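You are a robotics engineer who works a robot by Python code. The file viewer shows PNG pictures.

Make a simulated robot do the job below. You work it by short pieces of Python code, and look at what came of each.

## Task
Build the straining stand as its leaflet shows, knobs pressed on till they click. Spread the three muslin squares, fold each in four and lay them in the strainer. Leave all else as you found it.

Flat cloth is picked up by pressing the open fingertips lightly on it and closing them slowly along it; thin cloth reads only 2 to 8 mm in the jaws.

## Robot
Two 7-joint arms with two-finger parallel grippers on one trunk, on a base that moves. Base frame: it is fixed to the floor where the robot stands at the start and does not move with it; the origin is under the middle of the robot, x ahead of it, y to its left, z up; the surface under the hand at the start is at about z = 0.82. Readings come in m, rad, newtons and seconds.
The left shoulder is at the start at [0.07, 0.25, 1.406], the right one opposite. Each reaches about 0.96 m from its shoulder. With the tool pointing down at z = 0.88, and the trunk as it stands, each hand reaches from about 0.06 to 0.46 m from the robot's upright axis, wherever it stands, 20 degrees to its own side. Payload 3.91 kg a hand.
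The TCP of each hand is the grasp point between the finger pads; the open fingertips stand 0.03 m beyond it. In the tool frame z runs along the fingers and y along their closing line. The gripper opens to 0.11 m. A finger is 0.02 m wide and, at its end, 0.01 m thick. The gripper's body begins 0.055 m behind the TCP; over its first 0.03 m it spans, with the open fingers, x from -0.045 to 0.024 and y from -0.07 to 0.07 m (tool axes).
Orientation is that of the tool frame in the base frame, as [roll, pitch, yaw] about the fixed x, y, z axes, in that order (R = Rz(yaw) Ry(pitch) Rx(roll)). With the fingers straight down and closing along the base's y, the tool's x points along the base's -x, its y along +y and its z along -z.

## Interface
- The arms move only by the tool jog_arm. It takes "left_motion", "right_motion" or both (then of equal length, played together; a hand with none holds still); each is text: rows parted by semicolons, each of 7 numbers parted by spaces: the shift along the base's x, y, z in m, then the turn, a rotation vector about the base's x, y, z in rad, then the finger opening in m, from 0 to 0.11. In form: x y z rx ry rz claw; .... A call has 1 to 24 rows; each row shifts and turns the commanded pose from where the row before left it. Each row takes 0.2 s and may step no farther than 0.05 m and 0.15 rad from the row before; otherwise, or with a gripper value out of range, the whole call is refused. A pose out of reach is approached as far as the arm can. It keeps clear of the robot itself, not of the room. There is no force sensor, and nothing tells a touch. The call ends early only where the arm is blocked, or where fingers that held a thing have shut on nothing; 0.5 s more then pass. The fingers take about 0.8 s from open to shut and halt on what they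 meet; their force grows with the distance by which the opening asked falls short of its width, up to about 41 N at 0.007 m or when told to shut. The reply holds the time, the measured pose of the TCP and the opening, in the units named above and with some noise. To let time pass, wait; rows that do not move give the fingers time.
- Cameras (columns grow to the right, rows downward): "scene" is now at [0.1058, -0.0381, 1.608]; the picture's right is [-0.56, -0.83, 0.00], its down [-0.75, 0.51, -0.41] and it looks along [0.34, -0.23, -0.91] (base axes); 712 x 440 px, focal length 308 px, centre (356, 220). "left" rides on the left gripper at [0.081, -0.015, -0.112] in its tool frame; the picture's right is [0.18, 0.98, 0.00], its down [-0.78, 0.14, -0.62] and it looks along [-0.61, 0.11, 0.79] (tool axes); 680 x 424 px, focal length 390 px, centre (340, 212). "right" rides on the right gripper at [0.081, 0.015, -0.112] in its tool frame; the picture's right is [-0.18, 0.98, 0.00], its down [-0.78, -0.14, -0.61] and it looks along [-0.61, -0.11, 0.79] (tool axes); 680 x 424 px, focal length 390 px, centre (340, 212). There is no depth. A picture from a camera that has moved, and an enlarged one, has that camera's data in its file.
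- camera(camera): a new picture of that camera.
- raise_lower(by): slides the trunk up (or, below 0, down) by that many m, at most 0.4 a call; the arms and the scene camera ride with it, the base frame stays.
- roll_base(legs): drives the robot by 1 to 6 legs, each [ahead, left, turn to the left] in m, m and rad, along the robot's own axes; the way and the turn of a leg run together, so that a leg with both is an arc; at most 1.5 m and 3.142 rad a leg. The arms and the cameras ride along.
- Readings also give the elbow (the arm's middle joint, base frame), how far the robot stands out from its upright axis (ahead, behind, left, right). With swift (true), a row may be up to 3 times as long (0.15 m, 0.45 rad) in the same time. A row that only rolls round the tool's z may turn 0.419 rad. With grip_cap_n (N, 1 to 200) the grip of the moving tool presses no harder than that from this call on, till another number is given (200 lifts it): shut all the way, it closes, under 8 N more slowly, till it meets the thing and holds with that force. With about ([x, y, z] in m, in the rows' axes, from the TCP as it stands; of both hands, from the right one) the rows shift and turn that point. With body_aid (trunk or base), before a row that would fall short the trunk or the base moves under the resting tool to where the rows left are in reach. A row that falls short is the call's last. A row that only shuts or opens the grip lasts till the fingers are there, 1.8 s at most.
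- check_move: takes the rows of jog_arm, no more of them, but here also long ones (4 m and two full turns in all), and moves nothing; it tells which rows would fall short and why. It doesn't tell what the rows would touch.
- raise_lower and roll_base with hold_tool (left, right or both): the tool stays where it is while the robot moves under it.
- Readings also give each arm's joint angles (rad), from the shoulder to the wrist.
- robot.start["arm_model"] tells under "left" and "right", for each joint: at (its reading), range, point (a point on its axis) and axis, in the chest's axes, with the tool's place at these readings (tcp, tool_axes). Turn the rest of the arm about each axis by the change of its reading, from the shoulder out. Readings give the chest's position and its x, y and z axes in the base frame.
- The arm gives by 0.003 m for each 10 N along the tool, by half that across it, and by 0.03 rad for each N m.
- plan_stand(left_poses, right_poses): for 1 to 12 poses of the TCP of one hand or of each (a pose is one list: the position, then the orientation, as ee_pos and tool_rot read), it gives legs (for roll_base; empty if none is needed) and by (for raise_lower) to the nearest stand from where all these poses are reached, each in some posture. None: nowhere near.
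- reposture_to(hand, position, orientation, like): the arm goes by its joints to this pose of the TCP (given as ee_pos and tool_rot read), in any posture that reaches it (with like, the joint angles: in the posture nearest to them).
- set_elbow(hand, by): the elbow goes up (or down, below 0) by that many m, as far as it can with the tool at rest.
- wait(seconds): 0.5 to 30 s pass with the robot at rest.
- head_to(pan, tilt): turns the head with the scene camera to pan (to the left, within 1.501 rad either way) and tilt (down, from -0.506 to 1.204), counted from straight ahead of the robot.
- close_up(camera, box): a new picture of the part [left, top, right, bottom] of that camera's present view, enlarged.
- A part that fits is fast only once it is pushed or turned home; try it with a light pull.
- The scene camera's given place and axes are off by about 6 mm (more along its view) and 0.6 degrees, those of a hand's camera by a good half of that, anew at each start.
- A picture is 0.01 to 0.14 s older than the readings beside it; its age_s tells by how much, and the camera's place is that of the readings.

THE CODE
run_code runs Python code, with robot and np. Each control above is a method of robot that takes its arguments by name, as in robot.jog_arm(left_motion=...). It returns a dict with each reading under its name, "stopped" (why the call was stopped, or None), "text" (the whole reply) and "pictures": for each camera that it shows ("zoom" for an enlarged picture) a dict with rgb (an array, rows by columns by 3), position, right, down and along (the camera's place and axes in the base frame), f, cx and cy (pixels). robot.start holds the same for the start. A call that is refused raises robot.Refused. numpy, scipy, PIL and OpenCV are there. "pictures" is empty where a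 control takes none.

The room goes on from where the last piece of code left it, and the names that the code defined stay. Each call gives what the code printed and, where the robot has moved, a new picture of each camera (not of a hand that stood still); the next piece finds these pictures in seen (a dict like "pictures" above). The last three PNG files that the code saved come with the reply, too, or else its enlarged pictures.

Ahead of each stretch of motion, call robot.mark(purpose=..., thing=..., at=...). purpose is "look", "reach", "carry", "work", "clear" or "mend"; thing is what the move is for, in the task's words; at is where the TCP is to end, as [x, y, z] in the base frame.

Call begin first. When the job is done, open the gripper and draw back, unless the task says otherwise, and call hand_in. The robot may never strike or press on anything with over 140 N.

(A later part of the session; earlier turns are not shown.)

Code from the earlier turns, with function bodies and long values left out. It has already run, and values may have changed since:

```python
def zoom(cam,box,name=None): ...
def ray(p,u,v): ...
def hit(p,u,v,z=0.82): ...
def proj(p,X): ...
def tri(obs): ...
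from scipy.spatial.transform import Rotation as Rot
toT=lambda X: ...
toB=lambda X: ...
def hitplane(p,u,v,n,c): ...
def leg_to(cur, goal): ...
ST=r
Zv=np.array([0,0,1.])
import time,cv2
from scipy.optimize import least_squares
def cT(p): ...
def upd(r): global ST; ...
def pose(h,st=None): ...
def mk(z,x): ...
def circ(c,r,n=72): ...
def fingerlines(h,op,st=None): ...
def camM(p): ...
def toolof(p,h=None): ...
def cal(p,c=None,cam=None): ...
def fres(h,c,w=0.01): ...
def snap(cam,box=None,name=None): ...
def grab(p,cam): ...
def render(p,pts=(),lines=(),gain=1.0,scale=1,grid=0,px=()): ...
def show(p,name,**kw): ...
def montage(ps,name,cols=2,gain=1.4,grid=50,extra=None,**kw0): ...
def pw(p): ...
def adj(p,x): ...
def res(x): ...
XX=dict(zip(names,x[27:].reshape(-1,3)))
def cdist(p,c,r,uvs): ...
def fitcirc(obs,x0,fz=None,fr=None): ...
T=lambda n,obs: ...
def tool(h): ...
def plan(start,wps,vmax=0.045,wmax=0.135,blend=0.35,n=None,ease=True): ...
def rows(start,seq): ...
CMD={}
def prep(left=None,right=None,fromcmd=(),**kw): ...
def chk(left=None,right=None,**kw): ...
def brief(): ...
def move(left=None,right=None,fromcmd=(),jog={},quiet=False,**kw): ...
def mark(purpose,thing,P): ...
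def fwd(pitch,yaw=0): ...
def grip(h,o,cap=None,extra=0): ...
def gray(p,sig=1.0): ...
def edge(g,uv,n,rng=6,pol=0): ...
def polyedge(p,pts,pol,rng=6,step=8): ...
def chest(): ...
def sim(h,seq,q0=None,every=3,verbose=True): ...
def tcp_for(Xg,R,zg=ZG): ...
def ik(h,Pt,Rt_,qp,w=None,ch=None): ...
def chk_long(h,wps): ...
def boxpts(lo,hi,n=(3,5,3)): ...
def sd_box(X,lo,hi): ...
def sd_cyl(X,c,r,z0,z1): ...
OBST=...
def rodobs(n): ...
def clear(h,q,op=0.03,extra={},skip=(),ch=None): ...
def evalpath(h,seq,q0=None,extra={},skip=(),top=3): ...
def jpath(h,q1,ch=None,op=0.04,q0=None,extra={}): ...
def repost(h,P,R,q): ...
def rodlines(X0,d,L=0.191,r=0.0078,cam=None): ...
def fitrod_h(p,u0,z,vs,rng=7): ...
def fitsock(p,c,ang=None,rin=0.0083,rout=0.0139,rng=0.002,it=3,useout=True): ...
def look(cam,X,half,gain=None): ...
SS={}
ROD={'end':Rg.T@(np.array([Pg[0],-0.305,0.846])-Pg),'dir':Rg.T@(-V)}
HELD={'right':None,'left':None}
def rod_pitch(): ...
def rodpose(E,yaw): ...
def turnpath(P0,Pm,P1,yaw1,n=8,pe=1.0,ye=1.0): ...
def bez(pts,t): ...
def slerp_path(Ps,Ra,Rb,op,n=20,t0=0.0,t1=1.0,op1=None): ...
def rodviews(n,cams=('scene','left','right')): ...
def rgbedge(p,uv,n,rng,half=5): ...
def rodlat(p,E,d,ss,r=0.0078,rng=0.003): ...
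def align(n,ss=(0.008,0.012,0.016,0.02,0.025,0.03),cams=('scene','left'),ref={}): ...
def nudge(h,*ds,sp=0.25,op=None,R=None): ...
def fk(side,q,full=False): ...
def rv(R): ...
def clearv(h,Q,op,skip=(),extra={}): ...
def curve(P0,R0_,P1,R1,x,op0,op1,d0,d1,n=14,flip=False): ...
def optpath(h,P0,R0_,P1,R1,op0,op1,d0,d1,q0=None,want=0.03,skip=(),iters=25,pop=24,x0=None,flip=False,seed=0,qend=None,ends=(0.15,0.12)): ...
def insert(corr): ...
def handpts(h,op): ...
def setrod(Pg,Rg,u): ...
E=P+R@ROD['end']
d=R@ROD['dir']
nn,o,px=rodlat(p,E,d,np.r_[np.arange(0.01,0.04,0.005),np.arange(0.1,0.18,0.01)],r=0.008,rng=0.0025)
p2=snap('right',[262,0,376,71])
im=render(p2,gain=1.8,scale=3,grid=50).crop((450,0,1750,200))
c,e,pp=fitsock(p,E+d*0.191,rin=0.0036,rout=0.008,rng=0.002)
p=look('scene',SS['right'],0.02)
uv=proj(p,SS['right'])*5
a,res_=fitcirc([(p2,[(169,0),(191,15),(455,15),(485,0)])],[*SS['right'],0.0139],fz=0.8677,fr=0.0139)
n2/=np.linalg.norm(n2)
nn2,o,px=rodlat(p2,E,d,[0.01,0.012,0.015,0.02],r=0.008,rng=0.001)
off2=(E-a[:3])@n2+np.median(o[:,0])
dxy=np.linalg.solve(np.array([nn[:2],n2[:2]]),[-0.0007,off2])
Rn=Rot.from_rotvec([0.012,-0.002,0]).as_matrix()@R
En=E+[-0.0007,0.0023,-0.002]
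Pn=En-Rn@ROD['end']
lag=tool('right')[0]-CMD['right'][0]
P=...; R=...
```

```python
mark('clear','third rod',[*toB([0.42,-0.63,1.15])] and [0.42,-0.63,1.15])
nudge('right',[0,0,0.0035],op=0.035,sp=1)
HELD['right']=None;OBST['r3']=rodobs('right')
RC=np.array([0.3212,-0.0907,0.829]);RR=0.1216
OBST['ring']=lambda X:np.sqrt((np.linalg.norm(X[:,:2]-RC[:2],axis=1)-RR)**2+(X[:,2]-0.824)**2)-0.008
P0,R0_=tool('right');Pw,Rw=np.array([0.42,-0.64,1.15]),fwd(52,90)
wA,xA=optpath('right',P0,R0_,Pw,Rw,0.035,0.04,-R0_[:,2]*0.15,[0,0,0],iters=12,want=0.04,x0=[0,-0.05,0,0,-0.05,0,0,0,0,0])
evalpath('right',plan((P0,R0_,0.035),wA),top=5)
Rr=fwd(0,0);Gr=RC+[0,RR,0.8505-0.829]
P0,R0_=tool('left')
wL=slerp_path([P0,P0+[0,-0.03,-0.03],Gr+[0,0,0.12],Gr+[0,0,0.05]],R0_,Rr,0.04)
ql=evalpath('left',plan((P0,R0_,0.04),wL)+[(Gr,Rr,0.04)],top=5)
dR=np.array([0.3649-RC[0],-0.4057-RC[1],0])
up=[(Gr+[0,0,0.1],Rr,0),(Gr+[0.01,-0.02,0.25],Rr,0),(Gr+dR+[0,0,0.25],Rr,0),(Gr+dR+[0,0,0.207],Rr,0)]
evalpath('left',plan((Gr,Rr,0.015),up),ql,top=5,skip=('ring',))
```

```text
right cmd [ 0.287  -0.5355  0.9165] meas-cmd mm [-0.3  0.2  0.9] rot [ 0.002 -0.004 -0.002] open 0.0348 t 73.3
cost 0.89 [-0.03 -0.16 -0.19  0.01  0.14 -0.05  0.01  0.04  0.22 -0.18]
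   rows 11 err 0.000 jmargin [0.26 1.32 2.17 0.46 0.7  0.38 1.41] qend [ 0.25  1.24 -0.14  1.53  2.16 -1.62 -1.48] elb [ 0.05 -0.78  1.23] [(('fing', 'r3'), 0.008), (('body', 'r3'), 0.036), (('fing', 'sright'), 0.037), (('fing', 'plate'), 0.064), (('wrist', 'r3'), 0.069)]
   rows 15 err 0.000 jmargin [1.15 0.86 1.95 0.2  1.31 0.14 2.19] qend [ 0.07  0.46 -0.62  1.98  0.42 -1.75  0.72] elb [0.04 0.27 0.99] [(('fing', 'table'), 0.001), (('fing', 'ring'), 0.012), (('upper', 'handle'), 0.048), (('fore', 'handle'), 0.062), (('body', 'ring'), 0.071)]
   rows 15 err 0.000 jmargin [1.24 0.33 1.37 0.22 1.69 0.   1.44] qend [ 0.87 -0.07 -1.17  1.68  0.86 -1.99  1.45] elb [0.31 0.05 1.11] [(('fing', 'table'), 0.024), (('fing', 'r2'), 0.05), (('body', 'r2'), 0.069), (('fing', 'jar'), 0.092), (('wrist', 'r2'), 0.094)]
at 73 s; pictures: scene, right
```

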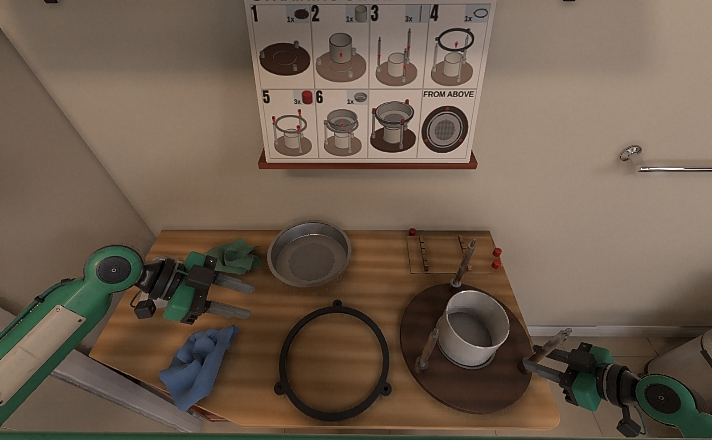

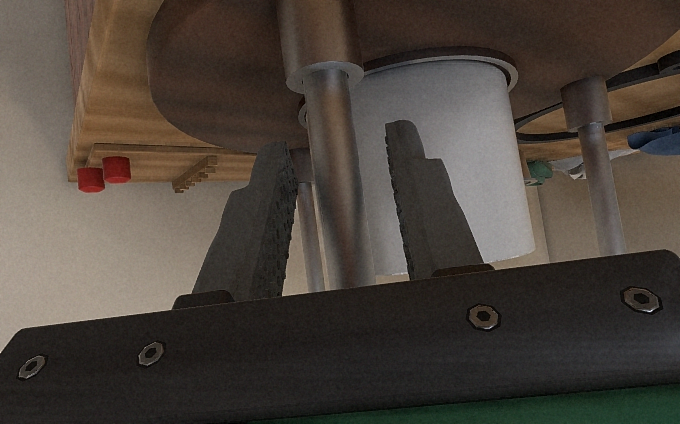

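```python
mark('reach','ring',Gr)
chk(left=wL,right=wA)
move(left=wL,right=wA)
K=snap('left')
ln=[circ(RC,0.1288),circ(RC,0.1144)]+[circ(XX[k],0.005) for k in ('lf','ll','lr')]
show(K,'a.png',lines=ln,scale=2,gain=1.3,grid=50)
TIP0={n:np.array([*SS[n][:2],0.836+0.213]) for n in SS}
ps=[look('scene',TIP0[n],0.02) for n in SS]+[look('right',TIP0[n],0.02) for n in SS]
montage(ps,'b.png',cols=3,extra=[dict(pts=[TIP0[n]],lines=[circ(TIP0[n]-[0,0,0.022],0.008)]) for n in list(SS)*2])
```

```text
14 rows: every row is in reach
14 rows, t 77.3
left [0.3216 0.0294 0.9007] z [-0.0053 -0.0003 -1.    ] x [-1.      0.0042  0.0053] open 0.0403 q [0.112, 0.473, -0.599, 2.094, 0.478, -1.878, 0.764] elb [0.0568 0.2716 0.9989]
right [ 0.4202 -0.6397  1.1492] z [-0.0027  0.7856 -0.6188] x [-0.0032 -0.6188 -0.7856] open 0.0408 q [0.213, 1.234, -0.089, 1.564, 2.143, -1.632, -1.456] elb [ 0.0488 -0.7771  1.229 ]
at 77 s; pictures: scene, right, left, a.png
```

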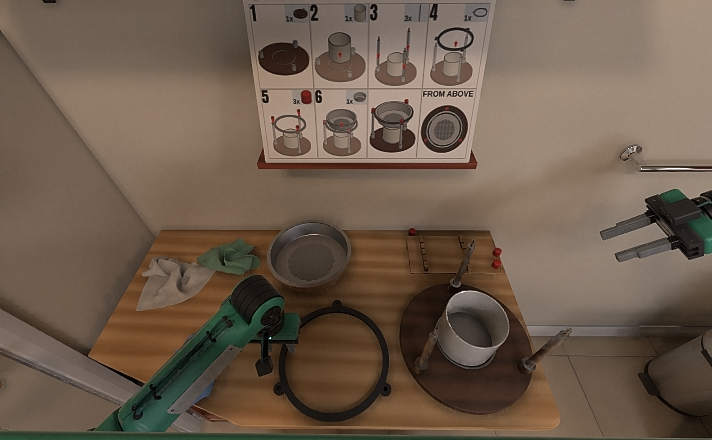

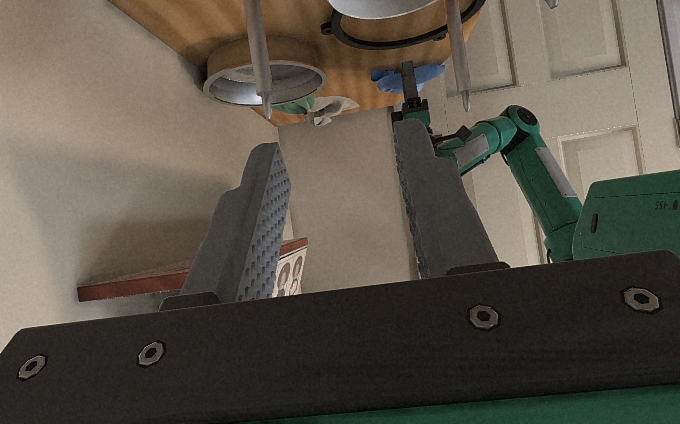

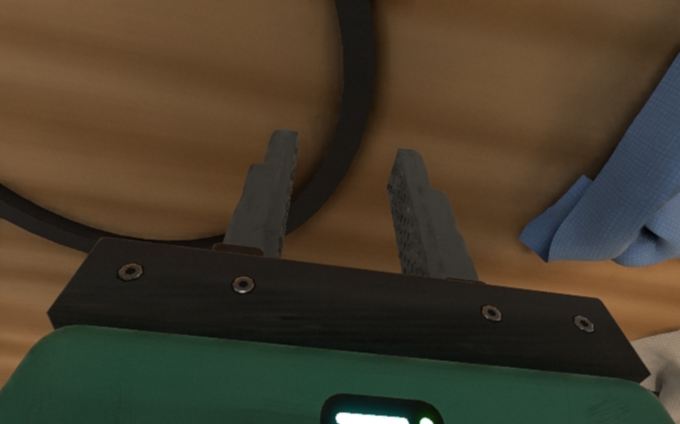

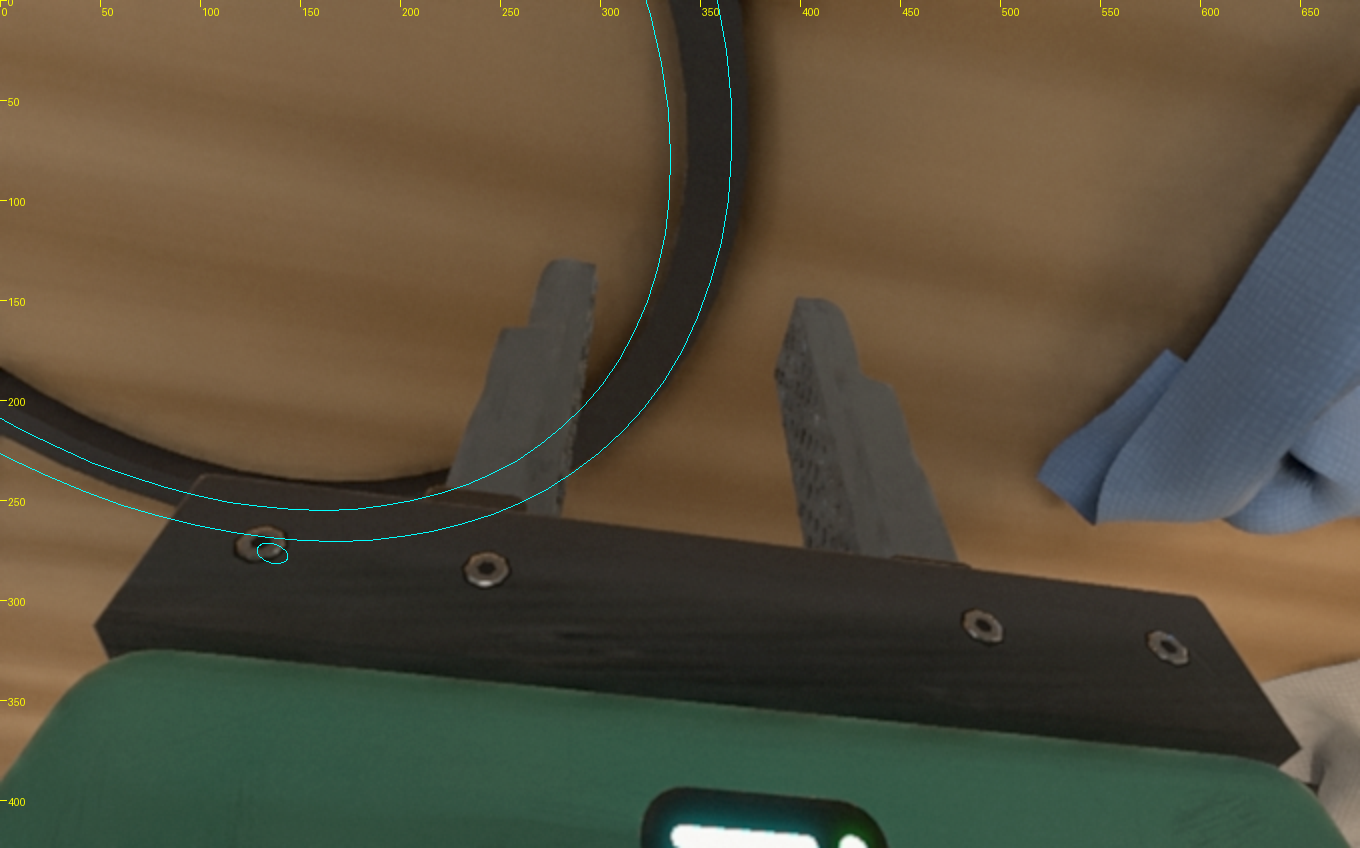

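```python
eo=polyedge(K,[(371,5),(374,70),(361,140),(330,195),(292,230)],0,4,10);eo2=polyedge(K,[(2,217),(40,234),(85,249)],0,3,10)
ei=polyedge(K,[(334,5),(343,70),(330,140),(300,190)],0,4,10)
def fit2(x): return np.r_[cdist(K,x,0.1288,np.array(eo+eo2)),cdist(K,x,0.1144,np.array(ei))]
o=least_squares(fit2,RC,x_scale=0.001,diff_step=1e-5,loss='soft_l1');print(o.x,np.round(o.fun,1));RCL=o.x
montage(ps[:3]+[ps[3]],'a.png',extra=[dict(pts=[TIP0[n]],lines=[circ(TIP0[n]-[0,0,0.022],0.008)]) for n in list(SS)+['far']])
montage(ps[4:],'b.png',extra=[dict(pts=[TIP0[n]],lines=[circ(TIP0[n]-[0,0,0.022],0.008)]) for n in ['left','right']])
```

```text
[ 0.317  -0.0869  0.8274] [-1.7  2.5  2.2  2.2  2.2  2.1  2.   2.1  2.2  2.4  2.7 -0.6  2.8 -0.   0.2  0.1  0.2  0.6  0.1  0.7  0.4  0.8  0.5  0.7  0.4 -0.1 -0.4 -0.3 -0.1 -0.3 -0.2
 -0.4 -0.4 -2.2 -1.9 -1.9 -1.8 -0.9 -1.5 -1.1 -0.5 -0.5 -0.8 -0.3 -1.2  0.1 -3.9 -6.8 -7.1 -7.3 -0.1 -0.2]
at 77 s; pictures: a.png, b.png
```

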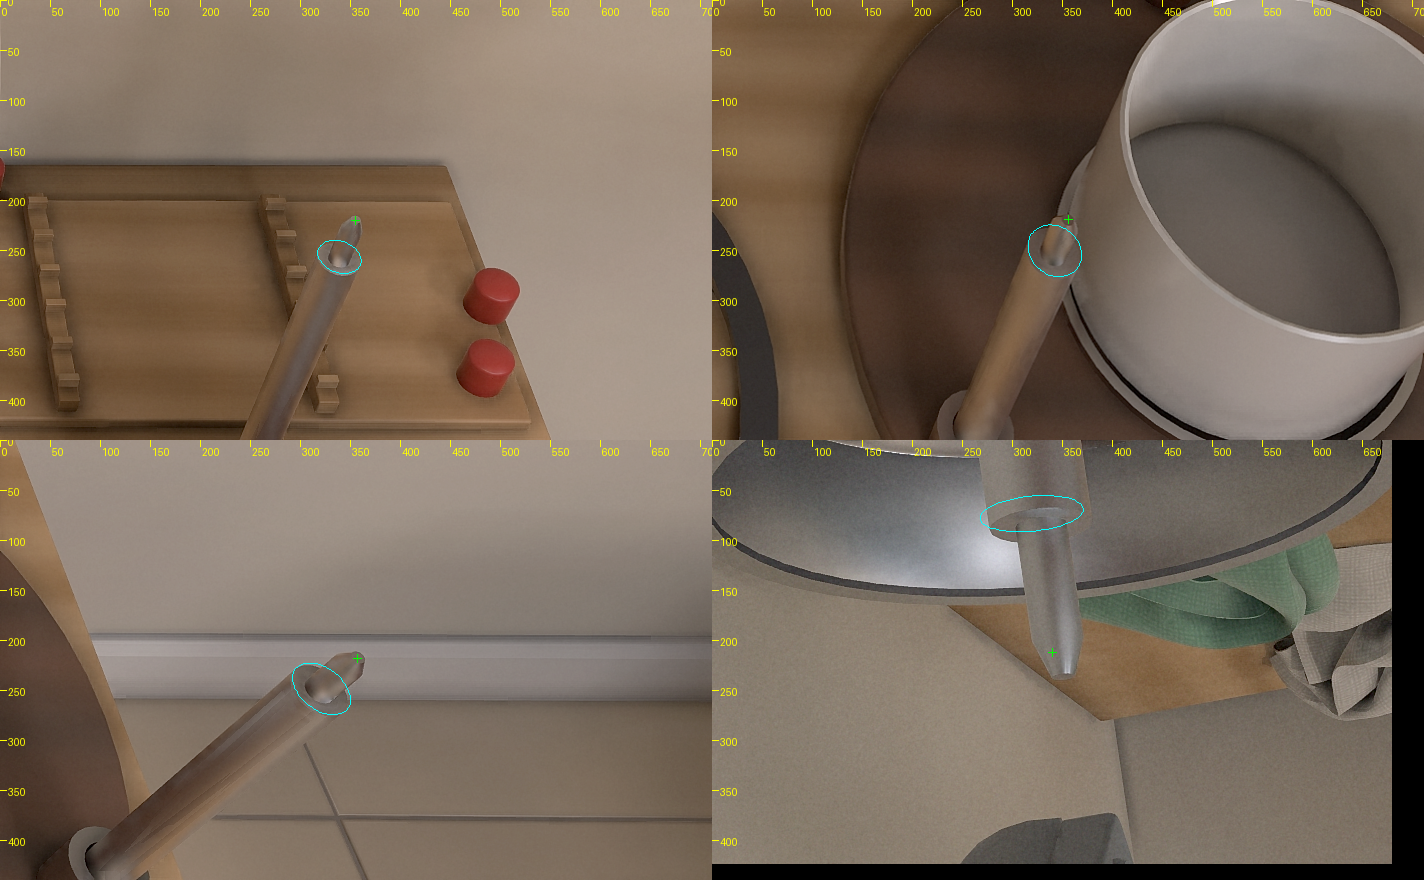

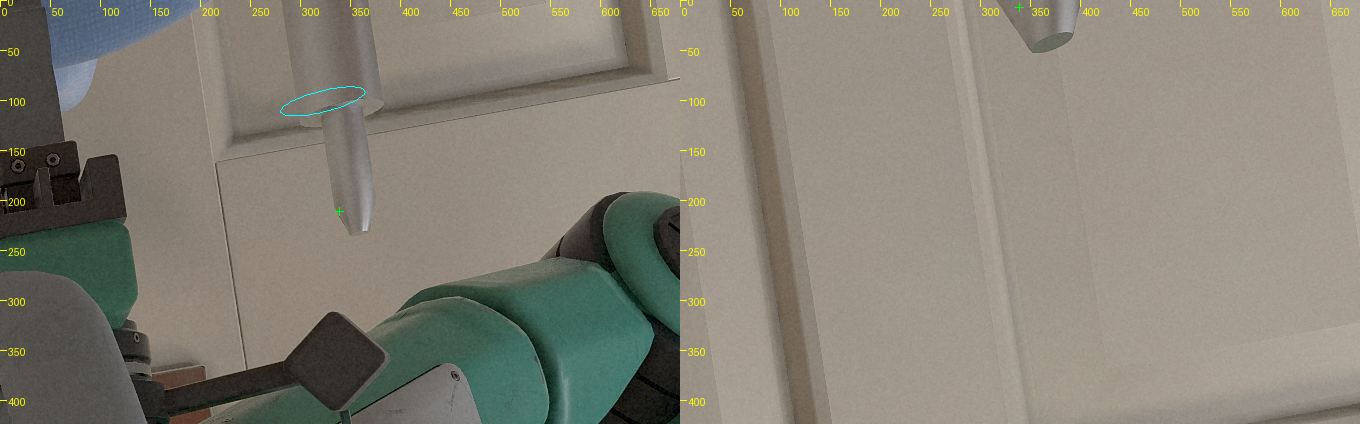

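```python
Gr=np.array([RCL[0],RCL[1]+RR,0.8492])
move(left=[(Gr+[0,0,0.015],Rr,0.032,0.6),(Gr,Rr,0.03,0.3)],quiet=True);print(tool('left')[0]-Gr)
grip('left',0.0)
Pg,Rg=tool('left');print(Pg-Gr,rv(Rg@Rr.T))
K0=snap('left')
def lugs_scene(L,zs=None):
    out={};ps=[];ex=[]
    for n in L:
        p=look('scene',L[n],0.015);ps.append(p);ex.append(dict(lines=[circ(L[n],0.005),circ(L[n],0.0125)]))
    return ps,ex
LUG={'far':XX['lf'],'left':XX['ll'],'right':XX['lr']}
ps,ex=lugs_scene(LUG);montage(ps+[look('right',Pg,0.03)],'a.png',extra=ex+[{}],gain=1.8)
```

```text
[-0.0004  0.0006 -0.0005]
left opening 0.0142 t 79.4
[-0.0009  0.0008 -0.0001] [-0.0028 -0.0034  0.0047]
at 79 s; pictures: scene, left, a.png
```

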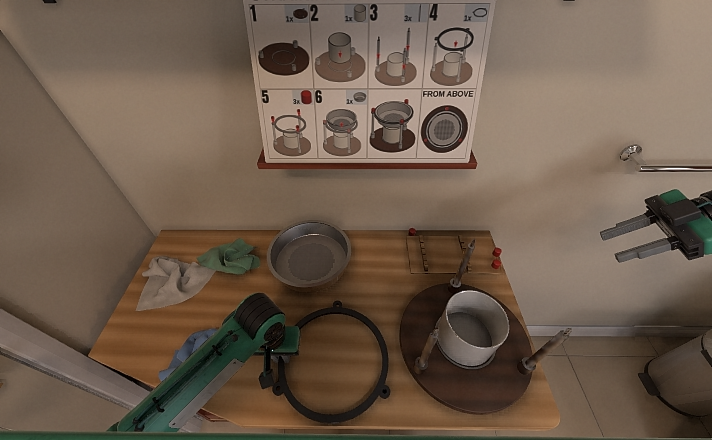

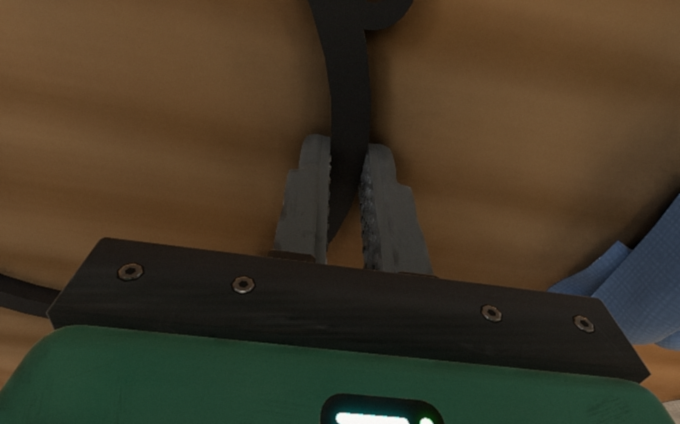

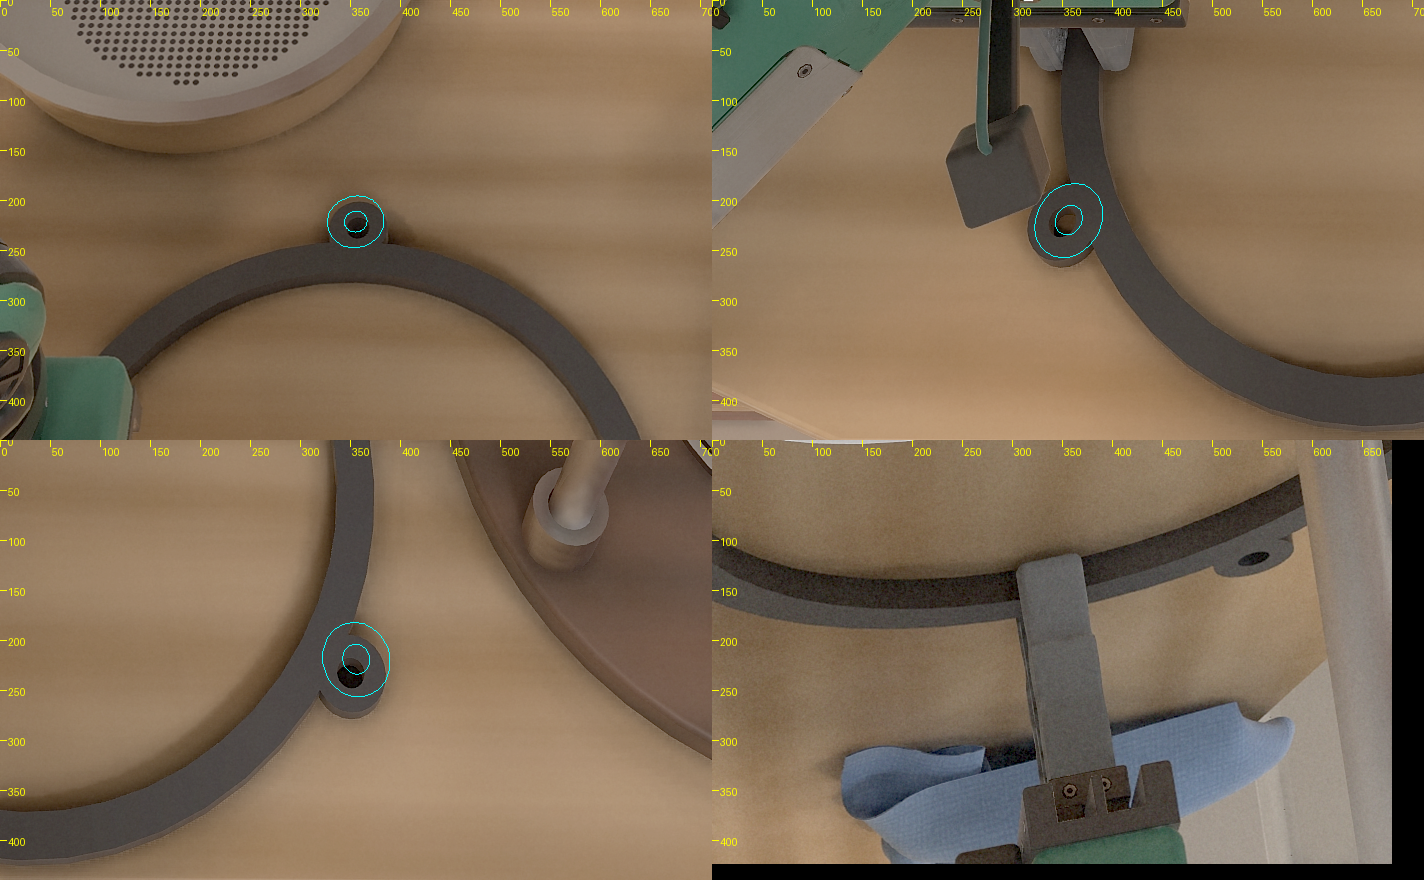

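```python
RC2=RC+[-0.0027,0.001,0]
rot=Rot.from_rotvec([0,0,np.radians(0.75)]).as_matrix()
Rh=rot@Rg
Ph=np.array([0.3646,-0.406,1.049+0.02+0.0095])+rot@(Pg-RC2)
ringpts=(circ(RC2-[0,0,0.005],0.135,24)-Pg)@Rg;HELD['left']=ringpts
wC=[(Pg+[0,0,0.02],Rg,0,0.4)]+slerp_path([Pg+[0,0,0.02],Pg+[0,0,0.33],Pg+[0,0,0.30],Ph+[0,0,0.05],Ph],Rg,Rh,0)
evalpath('left',plan((Pg,Rg,0.0),wC,vmax=0.035)[1:],top=6,skip=('ring','table'))
r=chk(left=wC,vmax=0.035)
```

```text
rows 18 err 0.000 jmargin [1.22 0.35 1.36 0.18 1.58 0.   1.35] qend [ 0.99 -0.06 -1.2   1.73  1.01 -2.    1.57] elb [0.34 0.06 1.14] [(('held', 'r1'), 0.023), (('held', 'r2'), 0.023), (('held', 'r3'), 0.023), (('held', 'plate'), 0.031), (('held', 'strainer'), 0.04), (('fing', 'r2'), 0.049)]
19 rows: every row is in reach
at 79 s; pictures: scene
```

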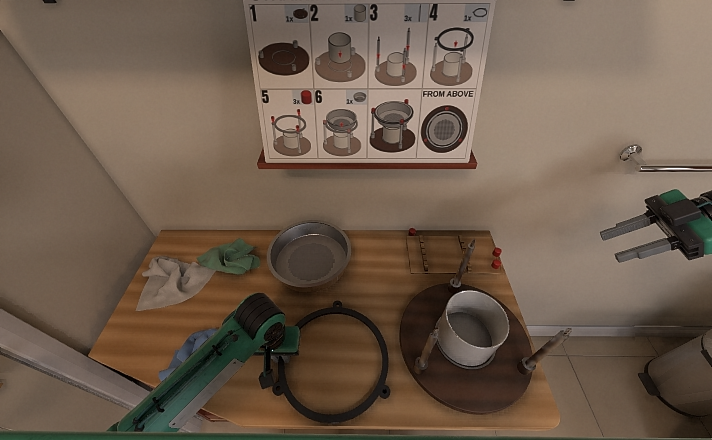

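```python
mark('carry','ring',Ph-[0,0,0.042])
move(left=[(Pg+[0,0,0.02],Rg,0,0.4),(Pg+[0,0,0.09],Rg,0,0.8)],quiet=True)
K1=snap('left');P,R=tool('left');print(P-Pg,rv(R@Rg.T),ST['left_opening'])
c=P+R@Rg.T@(RC2-Pg)
K2=snap('right');
montage([K0,K1,look('right',c,0.12),look('scene',c,0.15)],'a.png',gain=1.6,extra=[{},{},dict(lines=[circ(c,0.1288)]),dict(lines=[circ(c,0.1288)])])
```

```text
[ 0.0008 -0.0003  0.0897] [0.0051 0.0024 0.0003] 0.0139
at 81 s; pictures: scene, left, a.png
```

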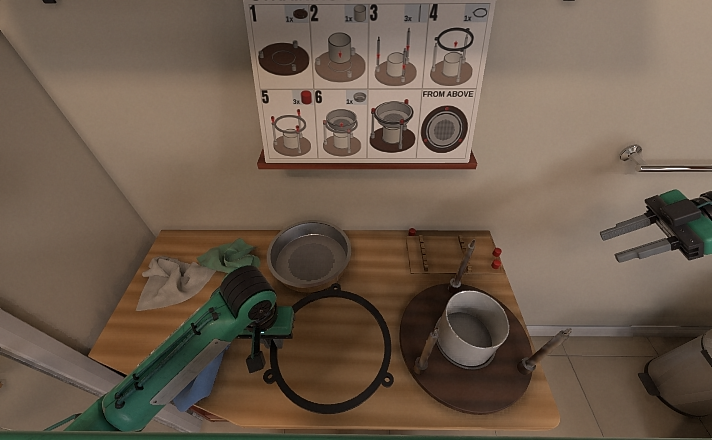

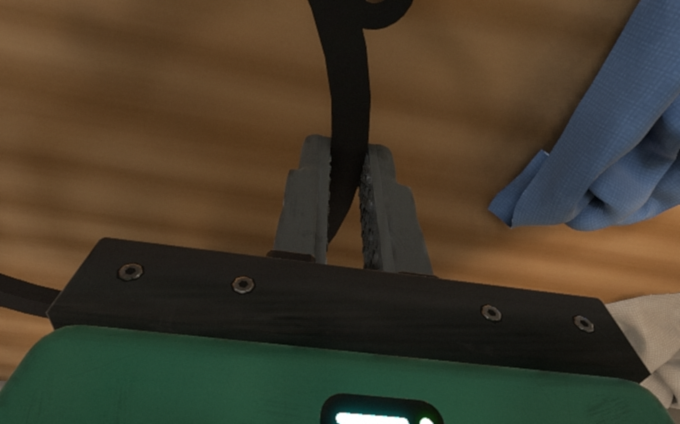

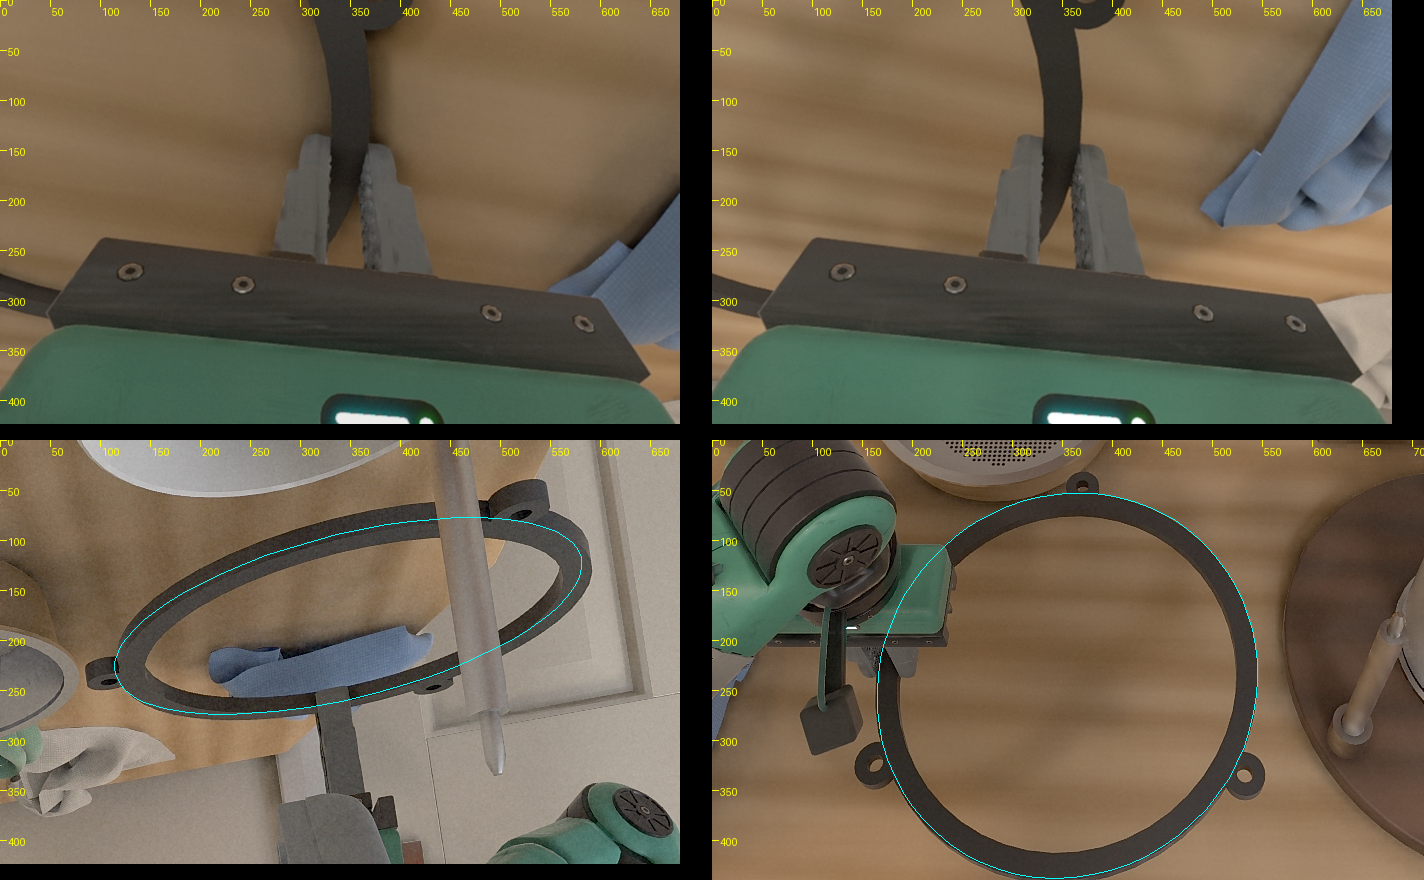

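```python
def crop(p,X,sz=110,sc=4,**kw):
    uv=proj(p,X);x0,y0=int(round(uv[0]-sz/2)),int(round(uv[1]-sz/2));q=dict(p)
    pad=np.pad(p['rgb'],((sz,sz),(sz,sz),(0,0)));q['rgb']=cv2.resize(pad[y0+sz:y0+2*sz,x0+sz:x0+2*sz],None,fx=sc,fy=sc,interpolation=cv2.INTER_CUBIC);q.pop('_s',None)
    q['f']=p['f']*sc;q['cx']=(p['cx']-x0)*sc;q['cy']=(p['cy']-y0)*sc;return q
rotm=Rot.from_rotvec([0,0,np.radians(-0.75)]).as_matrix()
L1={n:P+R@Rg.T@(RC2+rotm@(LUG[n]-RC)-Pg) for n in LUG}
cs=[crop(look('scene',L1[n],0.015),L1[n]) for n in LUG]+[crop(look('right',L1[n],0.015),L1[n],sz=148,sc=3) for n in LUG]
montage(cs,'a.png',cols=3,gain=2.2,extra=[dict(lines=[circ(L1[n],0.005),circ(L1[n],0.0125)]) for n in list(LUG)*2])
print(L1)
```

```text
{'far': array([ 0.4556, -0.0913,  0.9178]), 'left': array([0.2525, 0.0287, 0.9189]), 'right': array([ 0.2501, -0.2071,  0.9177])}
at 81 s; pictures: a.png
```

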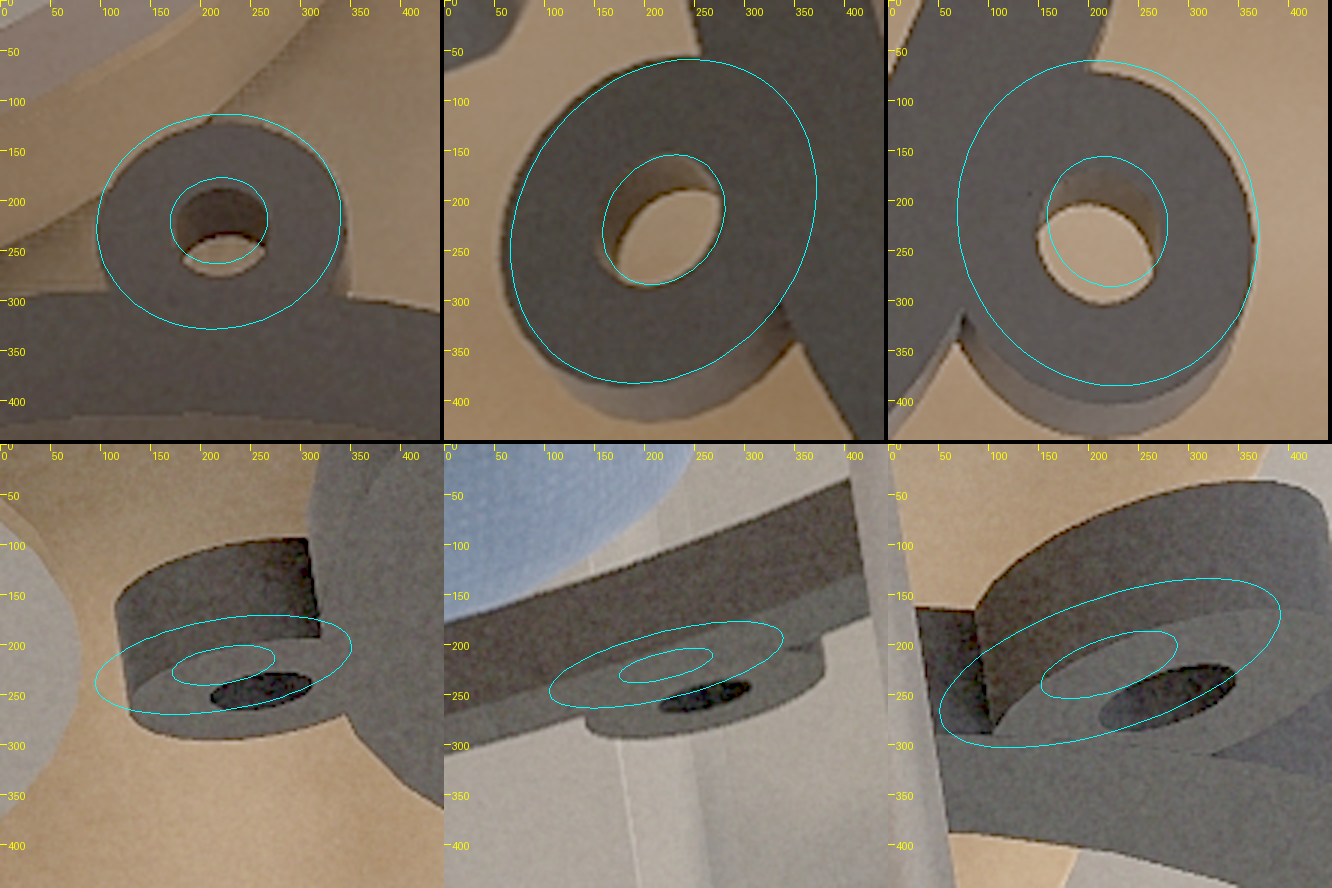

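```python
LOB={'far':[(cs[0],(222,232)),(cs[3],(261,247))],'left':[(cs[1],(213,222)),(cs[4],(262,253))],'right':[(cs[2],(210,238)),(cs[5],(280,255))]}
ct=[crop(look('scene',TIP0[n],0.015),TIP0[n]) for n in LUG]+[crop(look('right',TIP0[n],0.015),TIP0[n],sz=148,sc=3) for n in LUG]
montage(ct,'a.png',cols=3,gain=1.6,extra=[dict(pts=[TIP0[n]]) for n in list(LUG)*2])
```

```text
at 81 s; pictures: a.png
```

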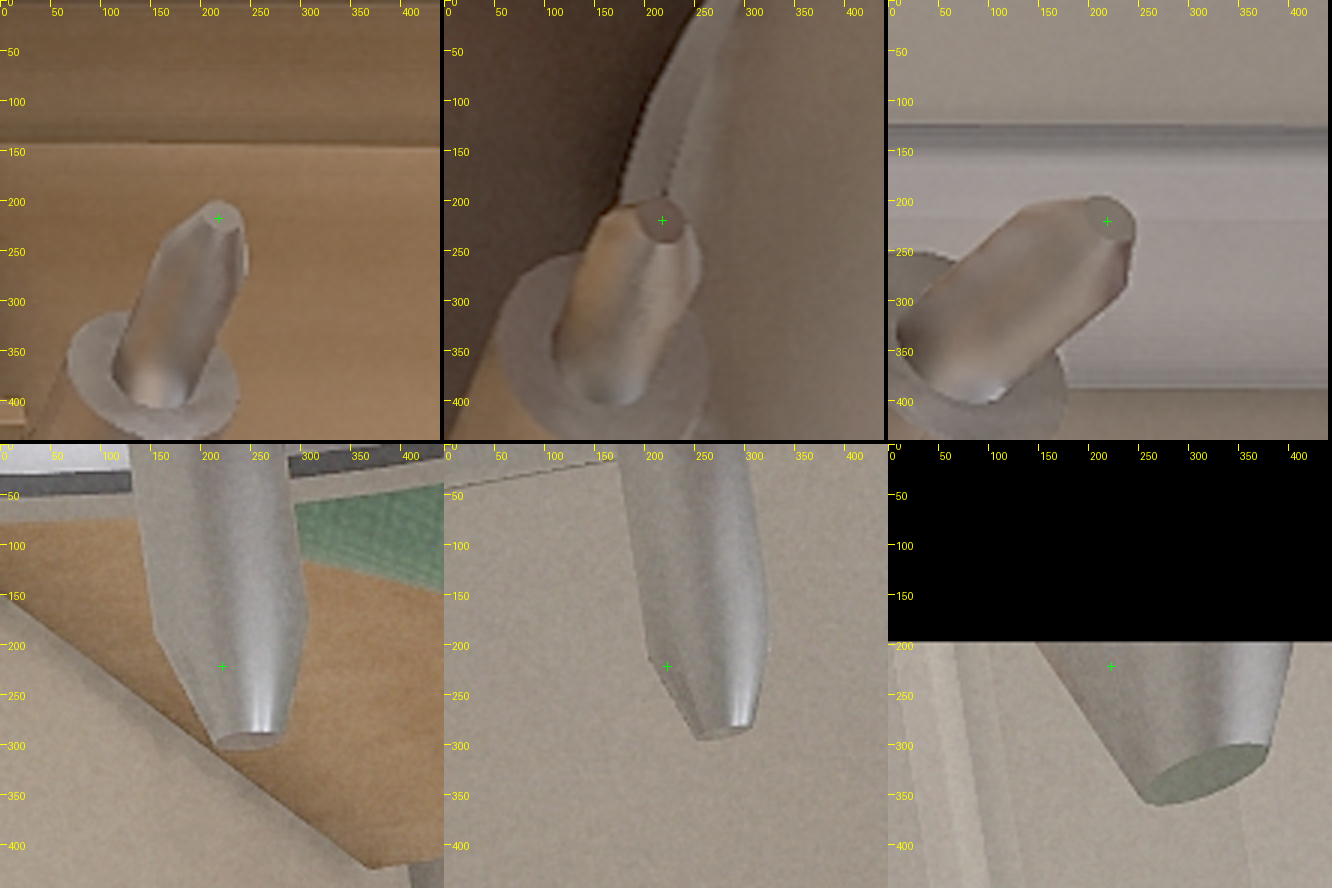

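```python
TOB={'far':[(ct[0],(220,217)),(ct[3],(250,297))],'left':[(ct[1],(217,220)),(ct[4],(281,289))],'right':[(ct[2],(222,219)),(ct[5],(319,331))]}
NS=['far','left','right'];ANG={'far':0,'left':120,'right':240}
def shiftcam(p,x):
    q=dict(p);q['position']=p['position']+x[:3];M=Rot.from_rotvec(x[3:6]).as_matrix()
    for k in ('right','down','along'): q[k]=M@p[k]
    return q
def lugpos(x): 
    M=Rot.from_rotvec(x[3:6]).as_matrix();return {n:x[:3]+M@(0.1364*np.array([np.cos(np.radians(ANG[n])),np.sin(np.radians(ANG[n])),0])) for n in NS}
cz=np.mean([L1[n] for n in NS],0)
def f(x):
    e=[];L=lugpos(x[6:12])
    for i,n in enumerate(NS):
        Tp=np.r_[TIP0[n][:2]+x[12+2*i:14+2*i],x[18]]
        for X,ob in ((L[n],LOB[n]),(Tp,TOB[n])):
            for p,uv in ob: e+=list((proj(shiftcam(p,x[:6]) if p['cam']=='right' else p,X)-uv)/3)
    return np.r_[e,x[:3]/0.003,x[3:6]/0.008,x[12:18]/0.002,(x[18]-1.0495)/0.0015,(x[8]-cz[2])/0.002]
o=least_squares(f,np.r_[np.zeros(6),cz,0,0,0,np.zeros(6),1.0495],x_scale=0.001);x=o.x;print(o.cost,x[:6],x[6:12],x[12:]*1000,np.round(o.fun[:24]*3,0),sep='\n')
RB=x[:6].copy();TIP={n:np.r_[TIP0[n][:2]+x[12+2*i:14+2*i],x[18]] for i,n in enumerate(NS)}
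P,R=tool('left');LT={n:R.T@(v-P) for n,v in lugpos(x[6:12]).items()}
def ringpose(dz):
    A=np.array([LT[n] for n in NS]);B=np.array([TIP[n]+[0,0,dz] for n in NS]);M,_=Rot.align_vectors(B-B.mean(0),A-A.mean(0));M=M.as_matrix();t=B.mean(0)-M@A.mean(0)
    print('misfit mm',np.round((A@M.T+t-B)*1000,1).tolist());return t,M
Ph,Rh=ringpose(0.009+0.007);print(Ph,rv(Rh@R.T))
wC=slerp_path([P,P+[0,0,0.2],P+[0,-0.02,0.22],Ph+[0,0,0.07],Ph],R,Rh,0)
evalpath('left',plan((P,R,0.0),wC,vmax=0.035)[1:],top=6,skip=('ring','table'))
move(left=wC,vmax=0.035)
P,R=tool('left');L2={n:P+R@LT[n] for n in NS};print({n:np.round((L2[n]-TIP[n])*1000,1) for n in NS})
def lugview():
    P,R=tool('left');L2={n:P+R@LT[n] for n in NS}
    cs=[crop(look('scene',L2[n],0.015),L2[n]) for n in NS]+[crop(shiftcam(look('right',L2[n],0.015),RB),L2[n]-[0,0,0.008],sz=296,sc=1.5) for n in NS]
    montage(cs,'a.png',cols=3,gain=1.9,extra=[dict(pts=[TIP[n]],lines=[circ(L2[n],0.005),circ(L2[n],0.0125)]) for n in NS*2]);return cs
cs=lugview()
```

```text
3.8856590556196293
[ 0.0003  0.0019 -0.0043 -0.0019 -0.0028 -0.0035]
[ 0.3192 -0.0893  0.9163  0.0051  0.003  -0.0149]
[   0.4889   -0.3261   -0.1061    0.0563    0.2025   -0.2515 1048.9333]
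[-2. -2. -0. -1.  1. -2.  1.  1. -0.  0. -1.  0.  1.  3. -2.  1.  1. -1.  2. -0. -1.  1. -0. -1.]
misfit mm [[-0.1, 0.1, 0.0], [0.1, -0.1, 0.0], [-0.0, 0.1, 0.0]]
[ 0.36   -0.2817  1.0868] [-0.0051 -0.003   0.0188]
   rows 14 err 0.000 jmargin [1.47 0.34 1.36 0.18 1.58 0.   1.34] qend [ 0.96 -0.06 -1.2   1.73  0.97 -2.    1.56] elb [0.33 0.06 1.13] [(('held', 'r2'), 0.012), (('held', 'r3'), 0.012), (('held', 'r1'), 0.012), (('fing', 'r2'), 0.046), (('body', 'r2'), 0.093), (('upper', 'handle'), 0.099)]
15 rows, t 84.5
left [ 0.3606 -0.2814  1.0867] z [ 0.0028 -0.0069 -1.    ] x [-0.9998 -0.0179 -0.0027] open 0.0139 q [1.288, 0.024, -1.504, 1.749, 1.295, -1.669, 1.717] elb [0.3849 0.0897 1.246 ]
right [ 0.4201 -0.6393  1.1494] z [-0.0027  0.7853 -0.6191] x [-0.0029 -0.6191 -0.7853] open 0.0408 q [0.206, 1.246, -0.096, 1.573, 2.154, -1.618, -1.459] elb [ 0.0477 -0.7789  1.234 ]
{'far': array([-0.2, -0.5, 16.3]), 'left': array([ 0.7,  0.5, 16. ]), 'right': array([-0.9,  0.7, 17. ])}
at 85 s; pictures: scene, left, a.png
```

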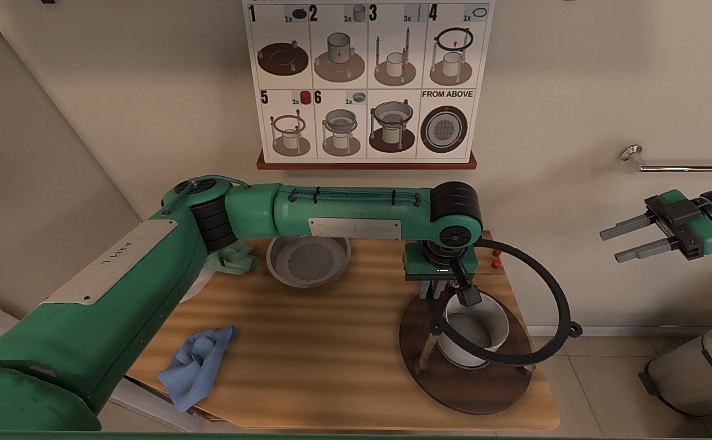

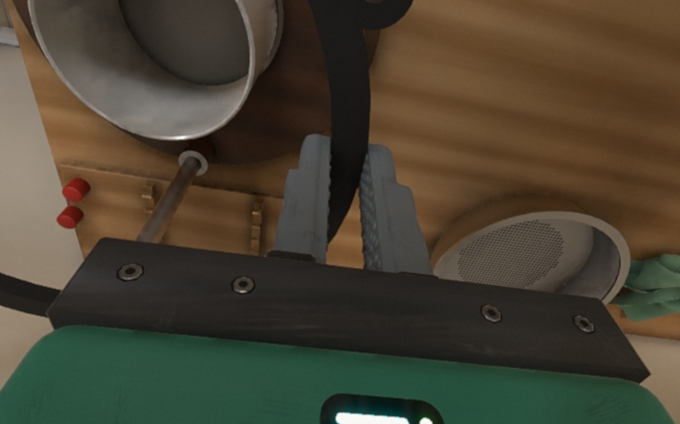

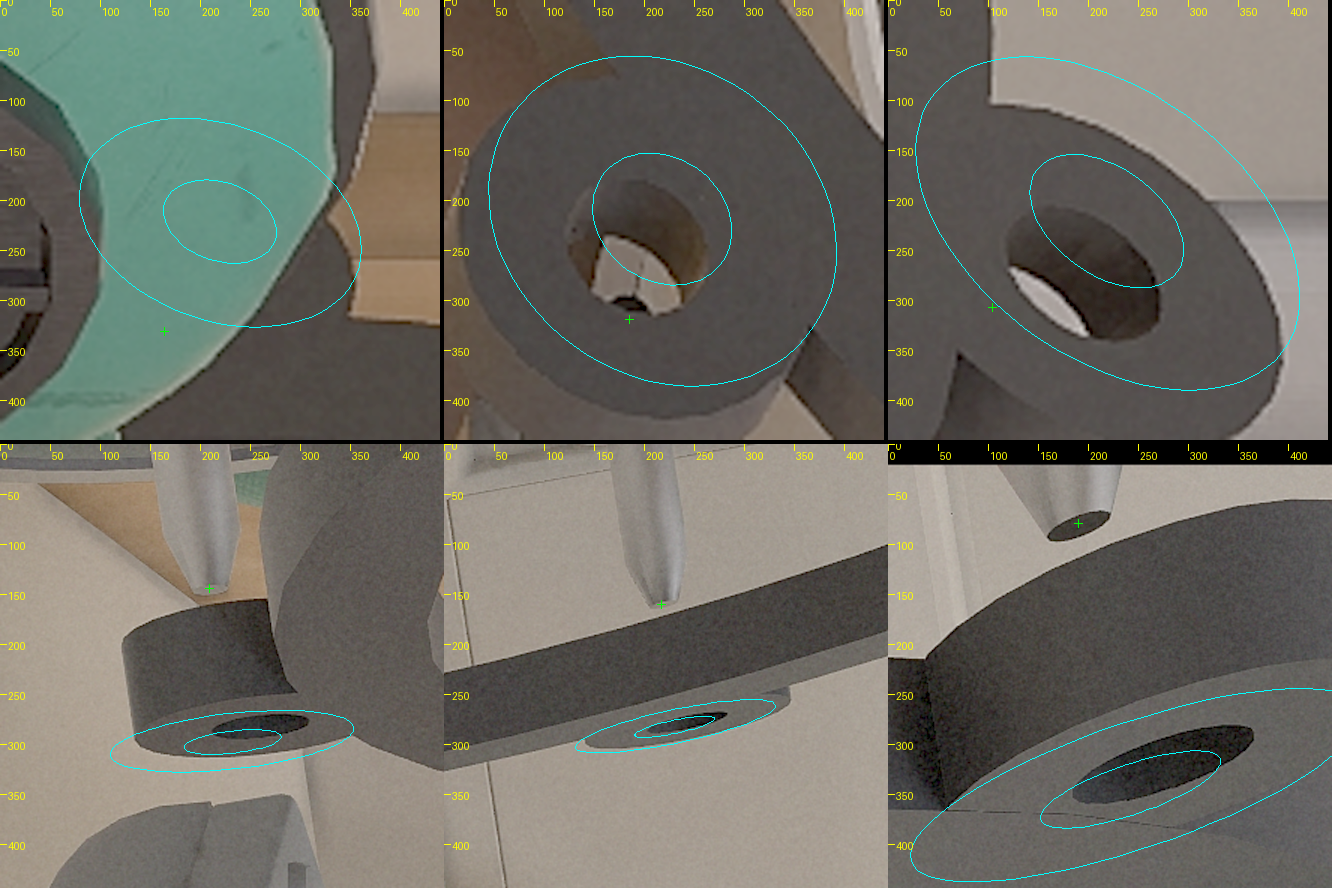

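```python
def refit(obs):
    P,R=tool('left');L2={n:P+R@LT[n] for n in NS};c=np.mean(list(L2.values()),0)
    def Lx(x): M=Rot.from_rotvec(x[3:]).as_matrix();return {n:c+x[:3]+M@(L2[n]-c) for n in NS}
    o=least_squares(lambda x:np.concatenate([(proj(p,Lx(x)[n])-uv)/3 for n,p,uv in obs]+[x[:3]/0.005,x[3:]/0.02]),np.zeros(6),x_scale=0.001)
    L=Lx(o.x);print(o.x,np.round(o.fun*3,0),{n:np.round((L[n]-TIP[n])*1000,1) for n in NS})
    for n in NS: LT[n]=R.T@(L[n]-P)
refit([('left',cs[1],(193,247)),('right',cs[2],(196,273)),('far',cs[3],(259,283)),('left',cs[4],(242,277)),('right',cs[5],(276,321))])
Pa,Ra=ringpose(0.009+0.003);Pb,Rb=ringpose(0.009-0.004)
mark('work','ring',Pb-[0,0,0.02])
move(left=[(Pa,Ra,0,0.12),(Pb,Rb,0,0.12)],quiet=True)
P,R=tool('left');print(P-Pb,rv(R@Rb.T),{n:np.round((P+R@LT[n]-TIP[n])*1000,1) for n in NS})
cs=lugview()
```

```text
[-0.0026  0.0017 -0.0013  0.0049 -0.0001 -0.0053] [-0.  1.  1.  1. -2.  0. -1.  1. -1.  0. -2.  1. -1.  1. -0. -1.] {'far': array([-2.8,  0.4, 14.9]), 'left': array([-1.3,  2.5, 15.3]), 'right': array([-4. ,  2.7, 15.1])}
misfit mm [[-0.1, 0.1, 0.0], [0.1, -0.1, 0.0], [-0.0, 0.1, 0.0]]
misfit mm [[-0.1, 0.1, 0.0], [0.1, -0.1, 0.0], [-0.0, 0.1, 0.0]]
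[-0.0003 -0.     -0.0005] [-0.0035  0.004   0.0067] {'far': array([0.4, 0.9, 4.4]), 'left': array([-0.3, -0.7,  4.8]), 'right': array([ 1.2, -0.5,  5.6])}
at 86 s; pictures: scene, left, a.png
```

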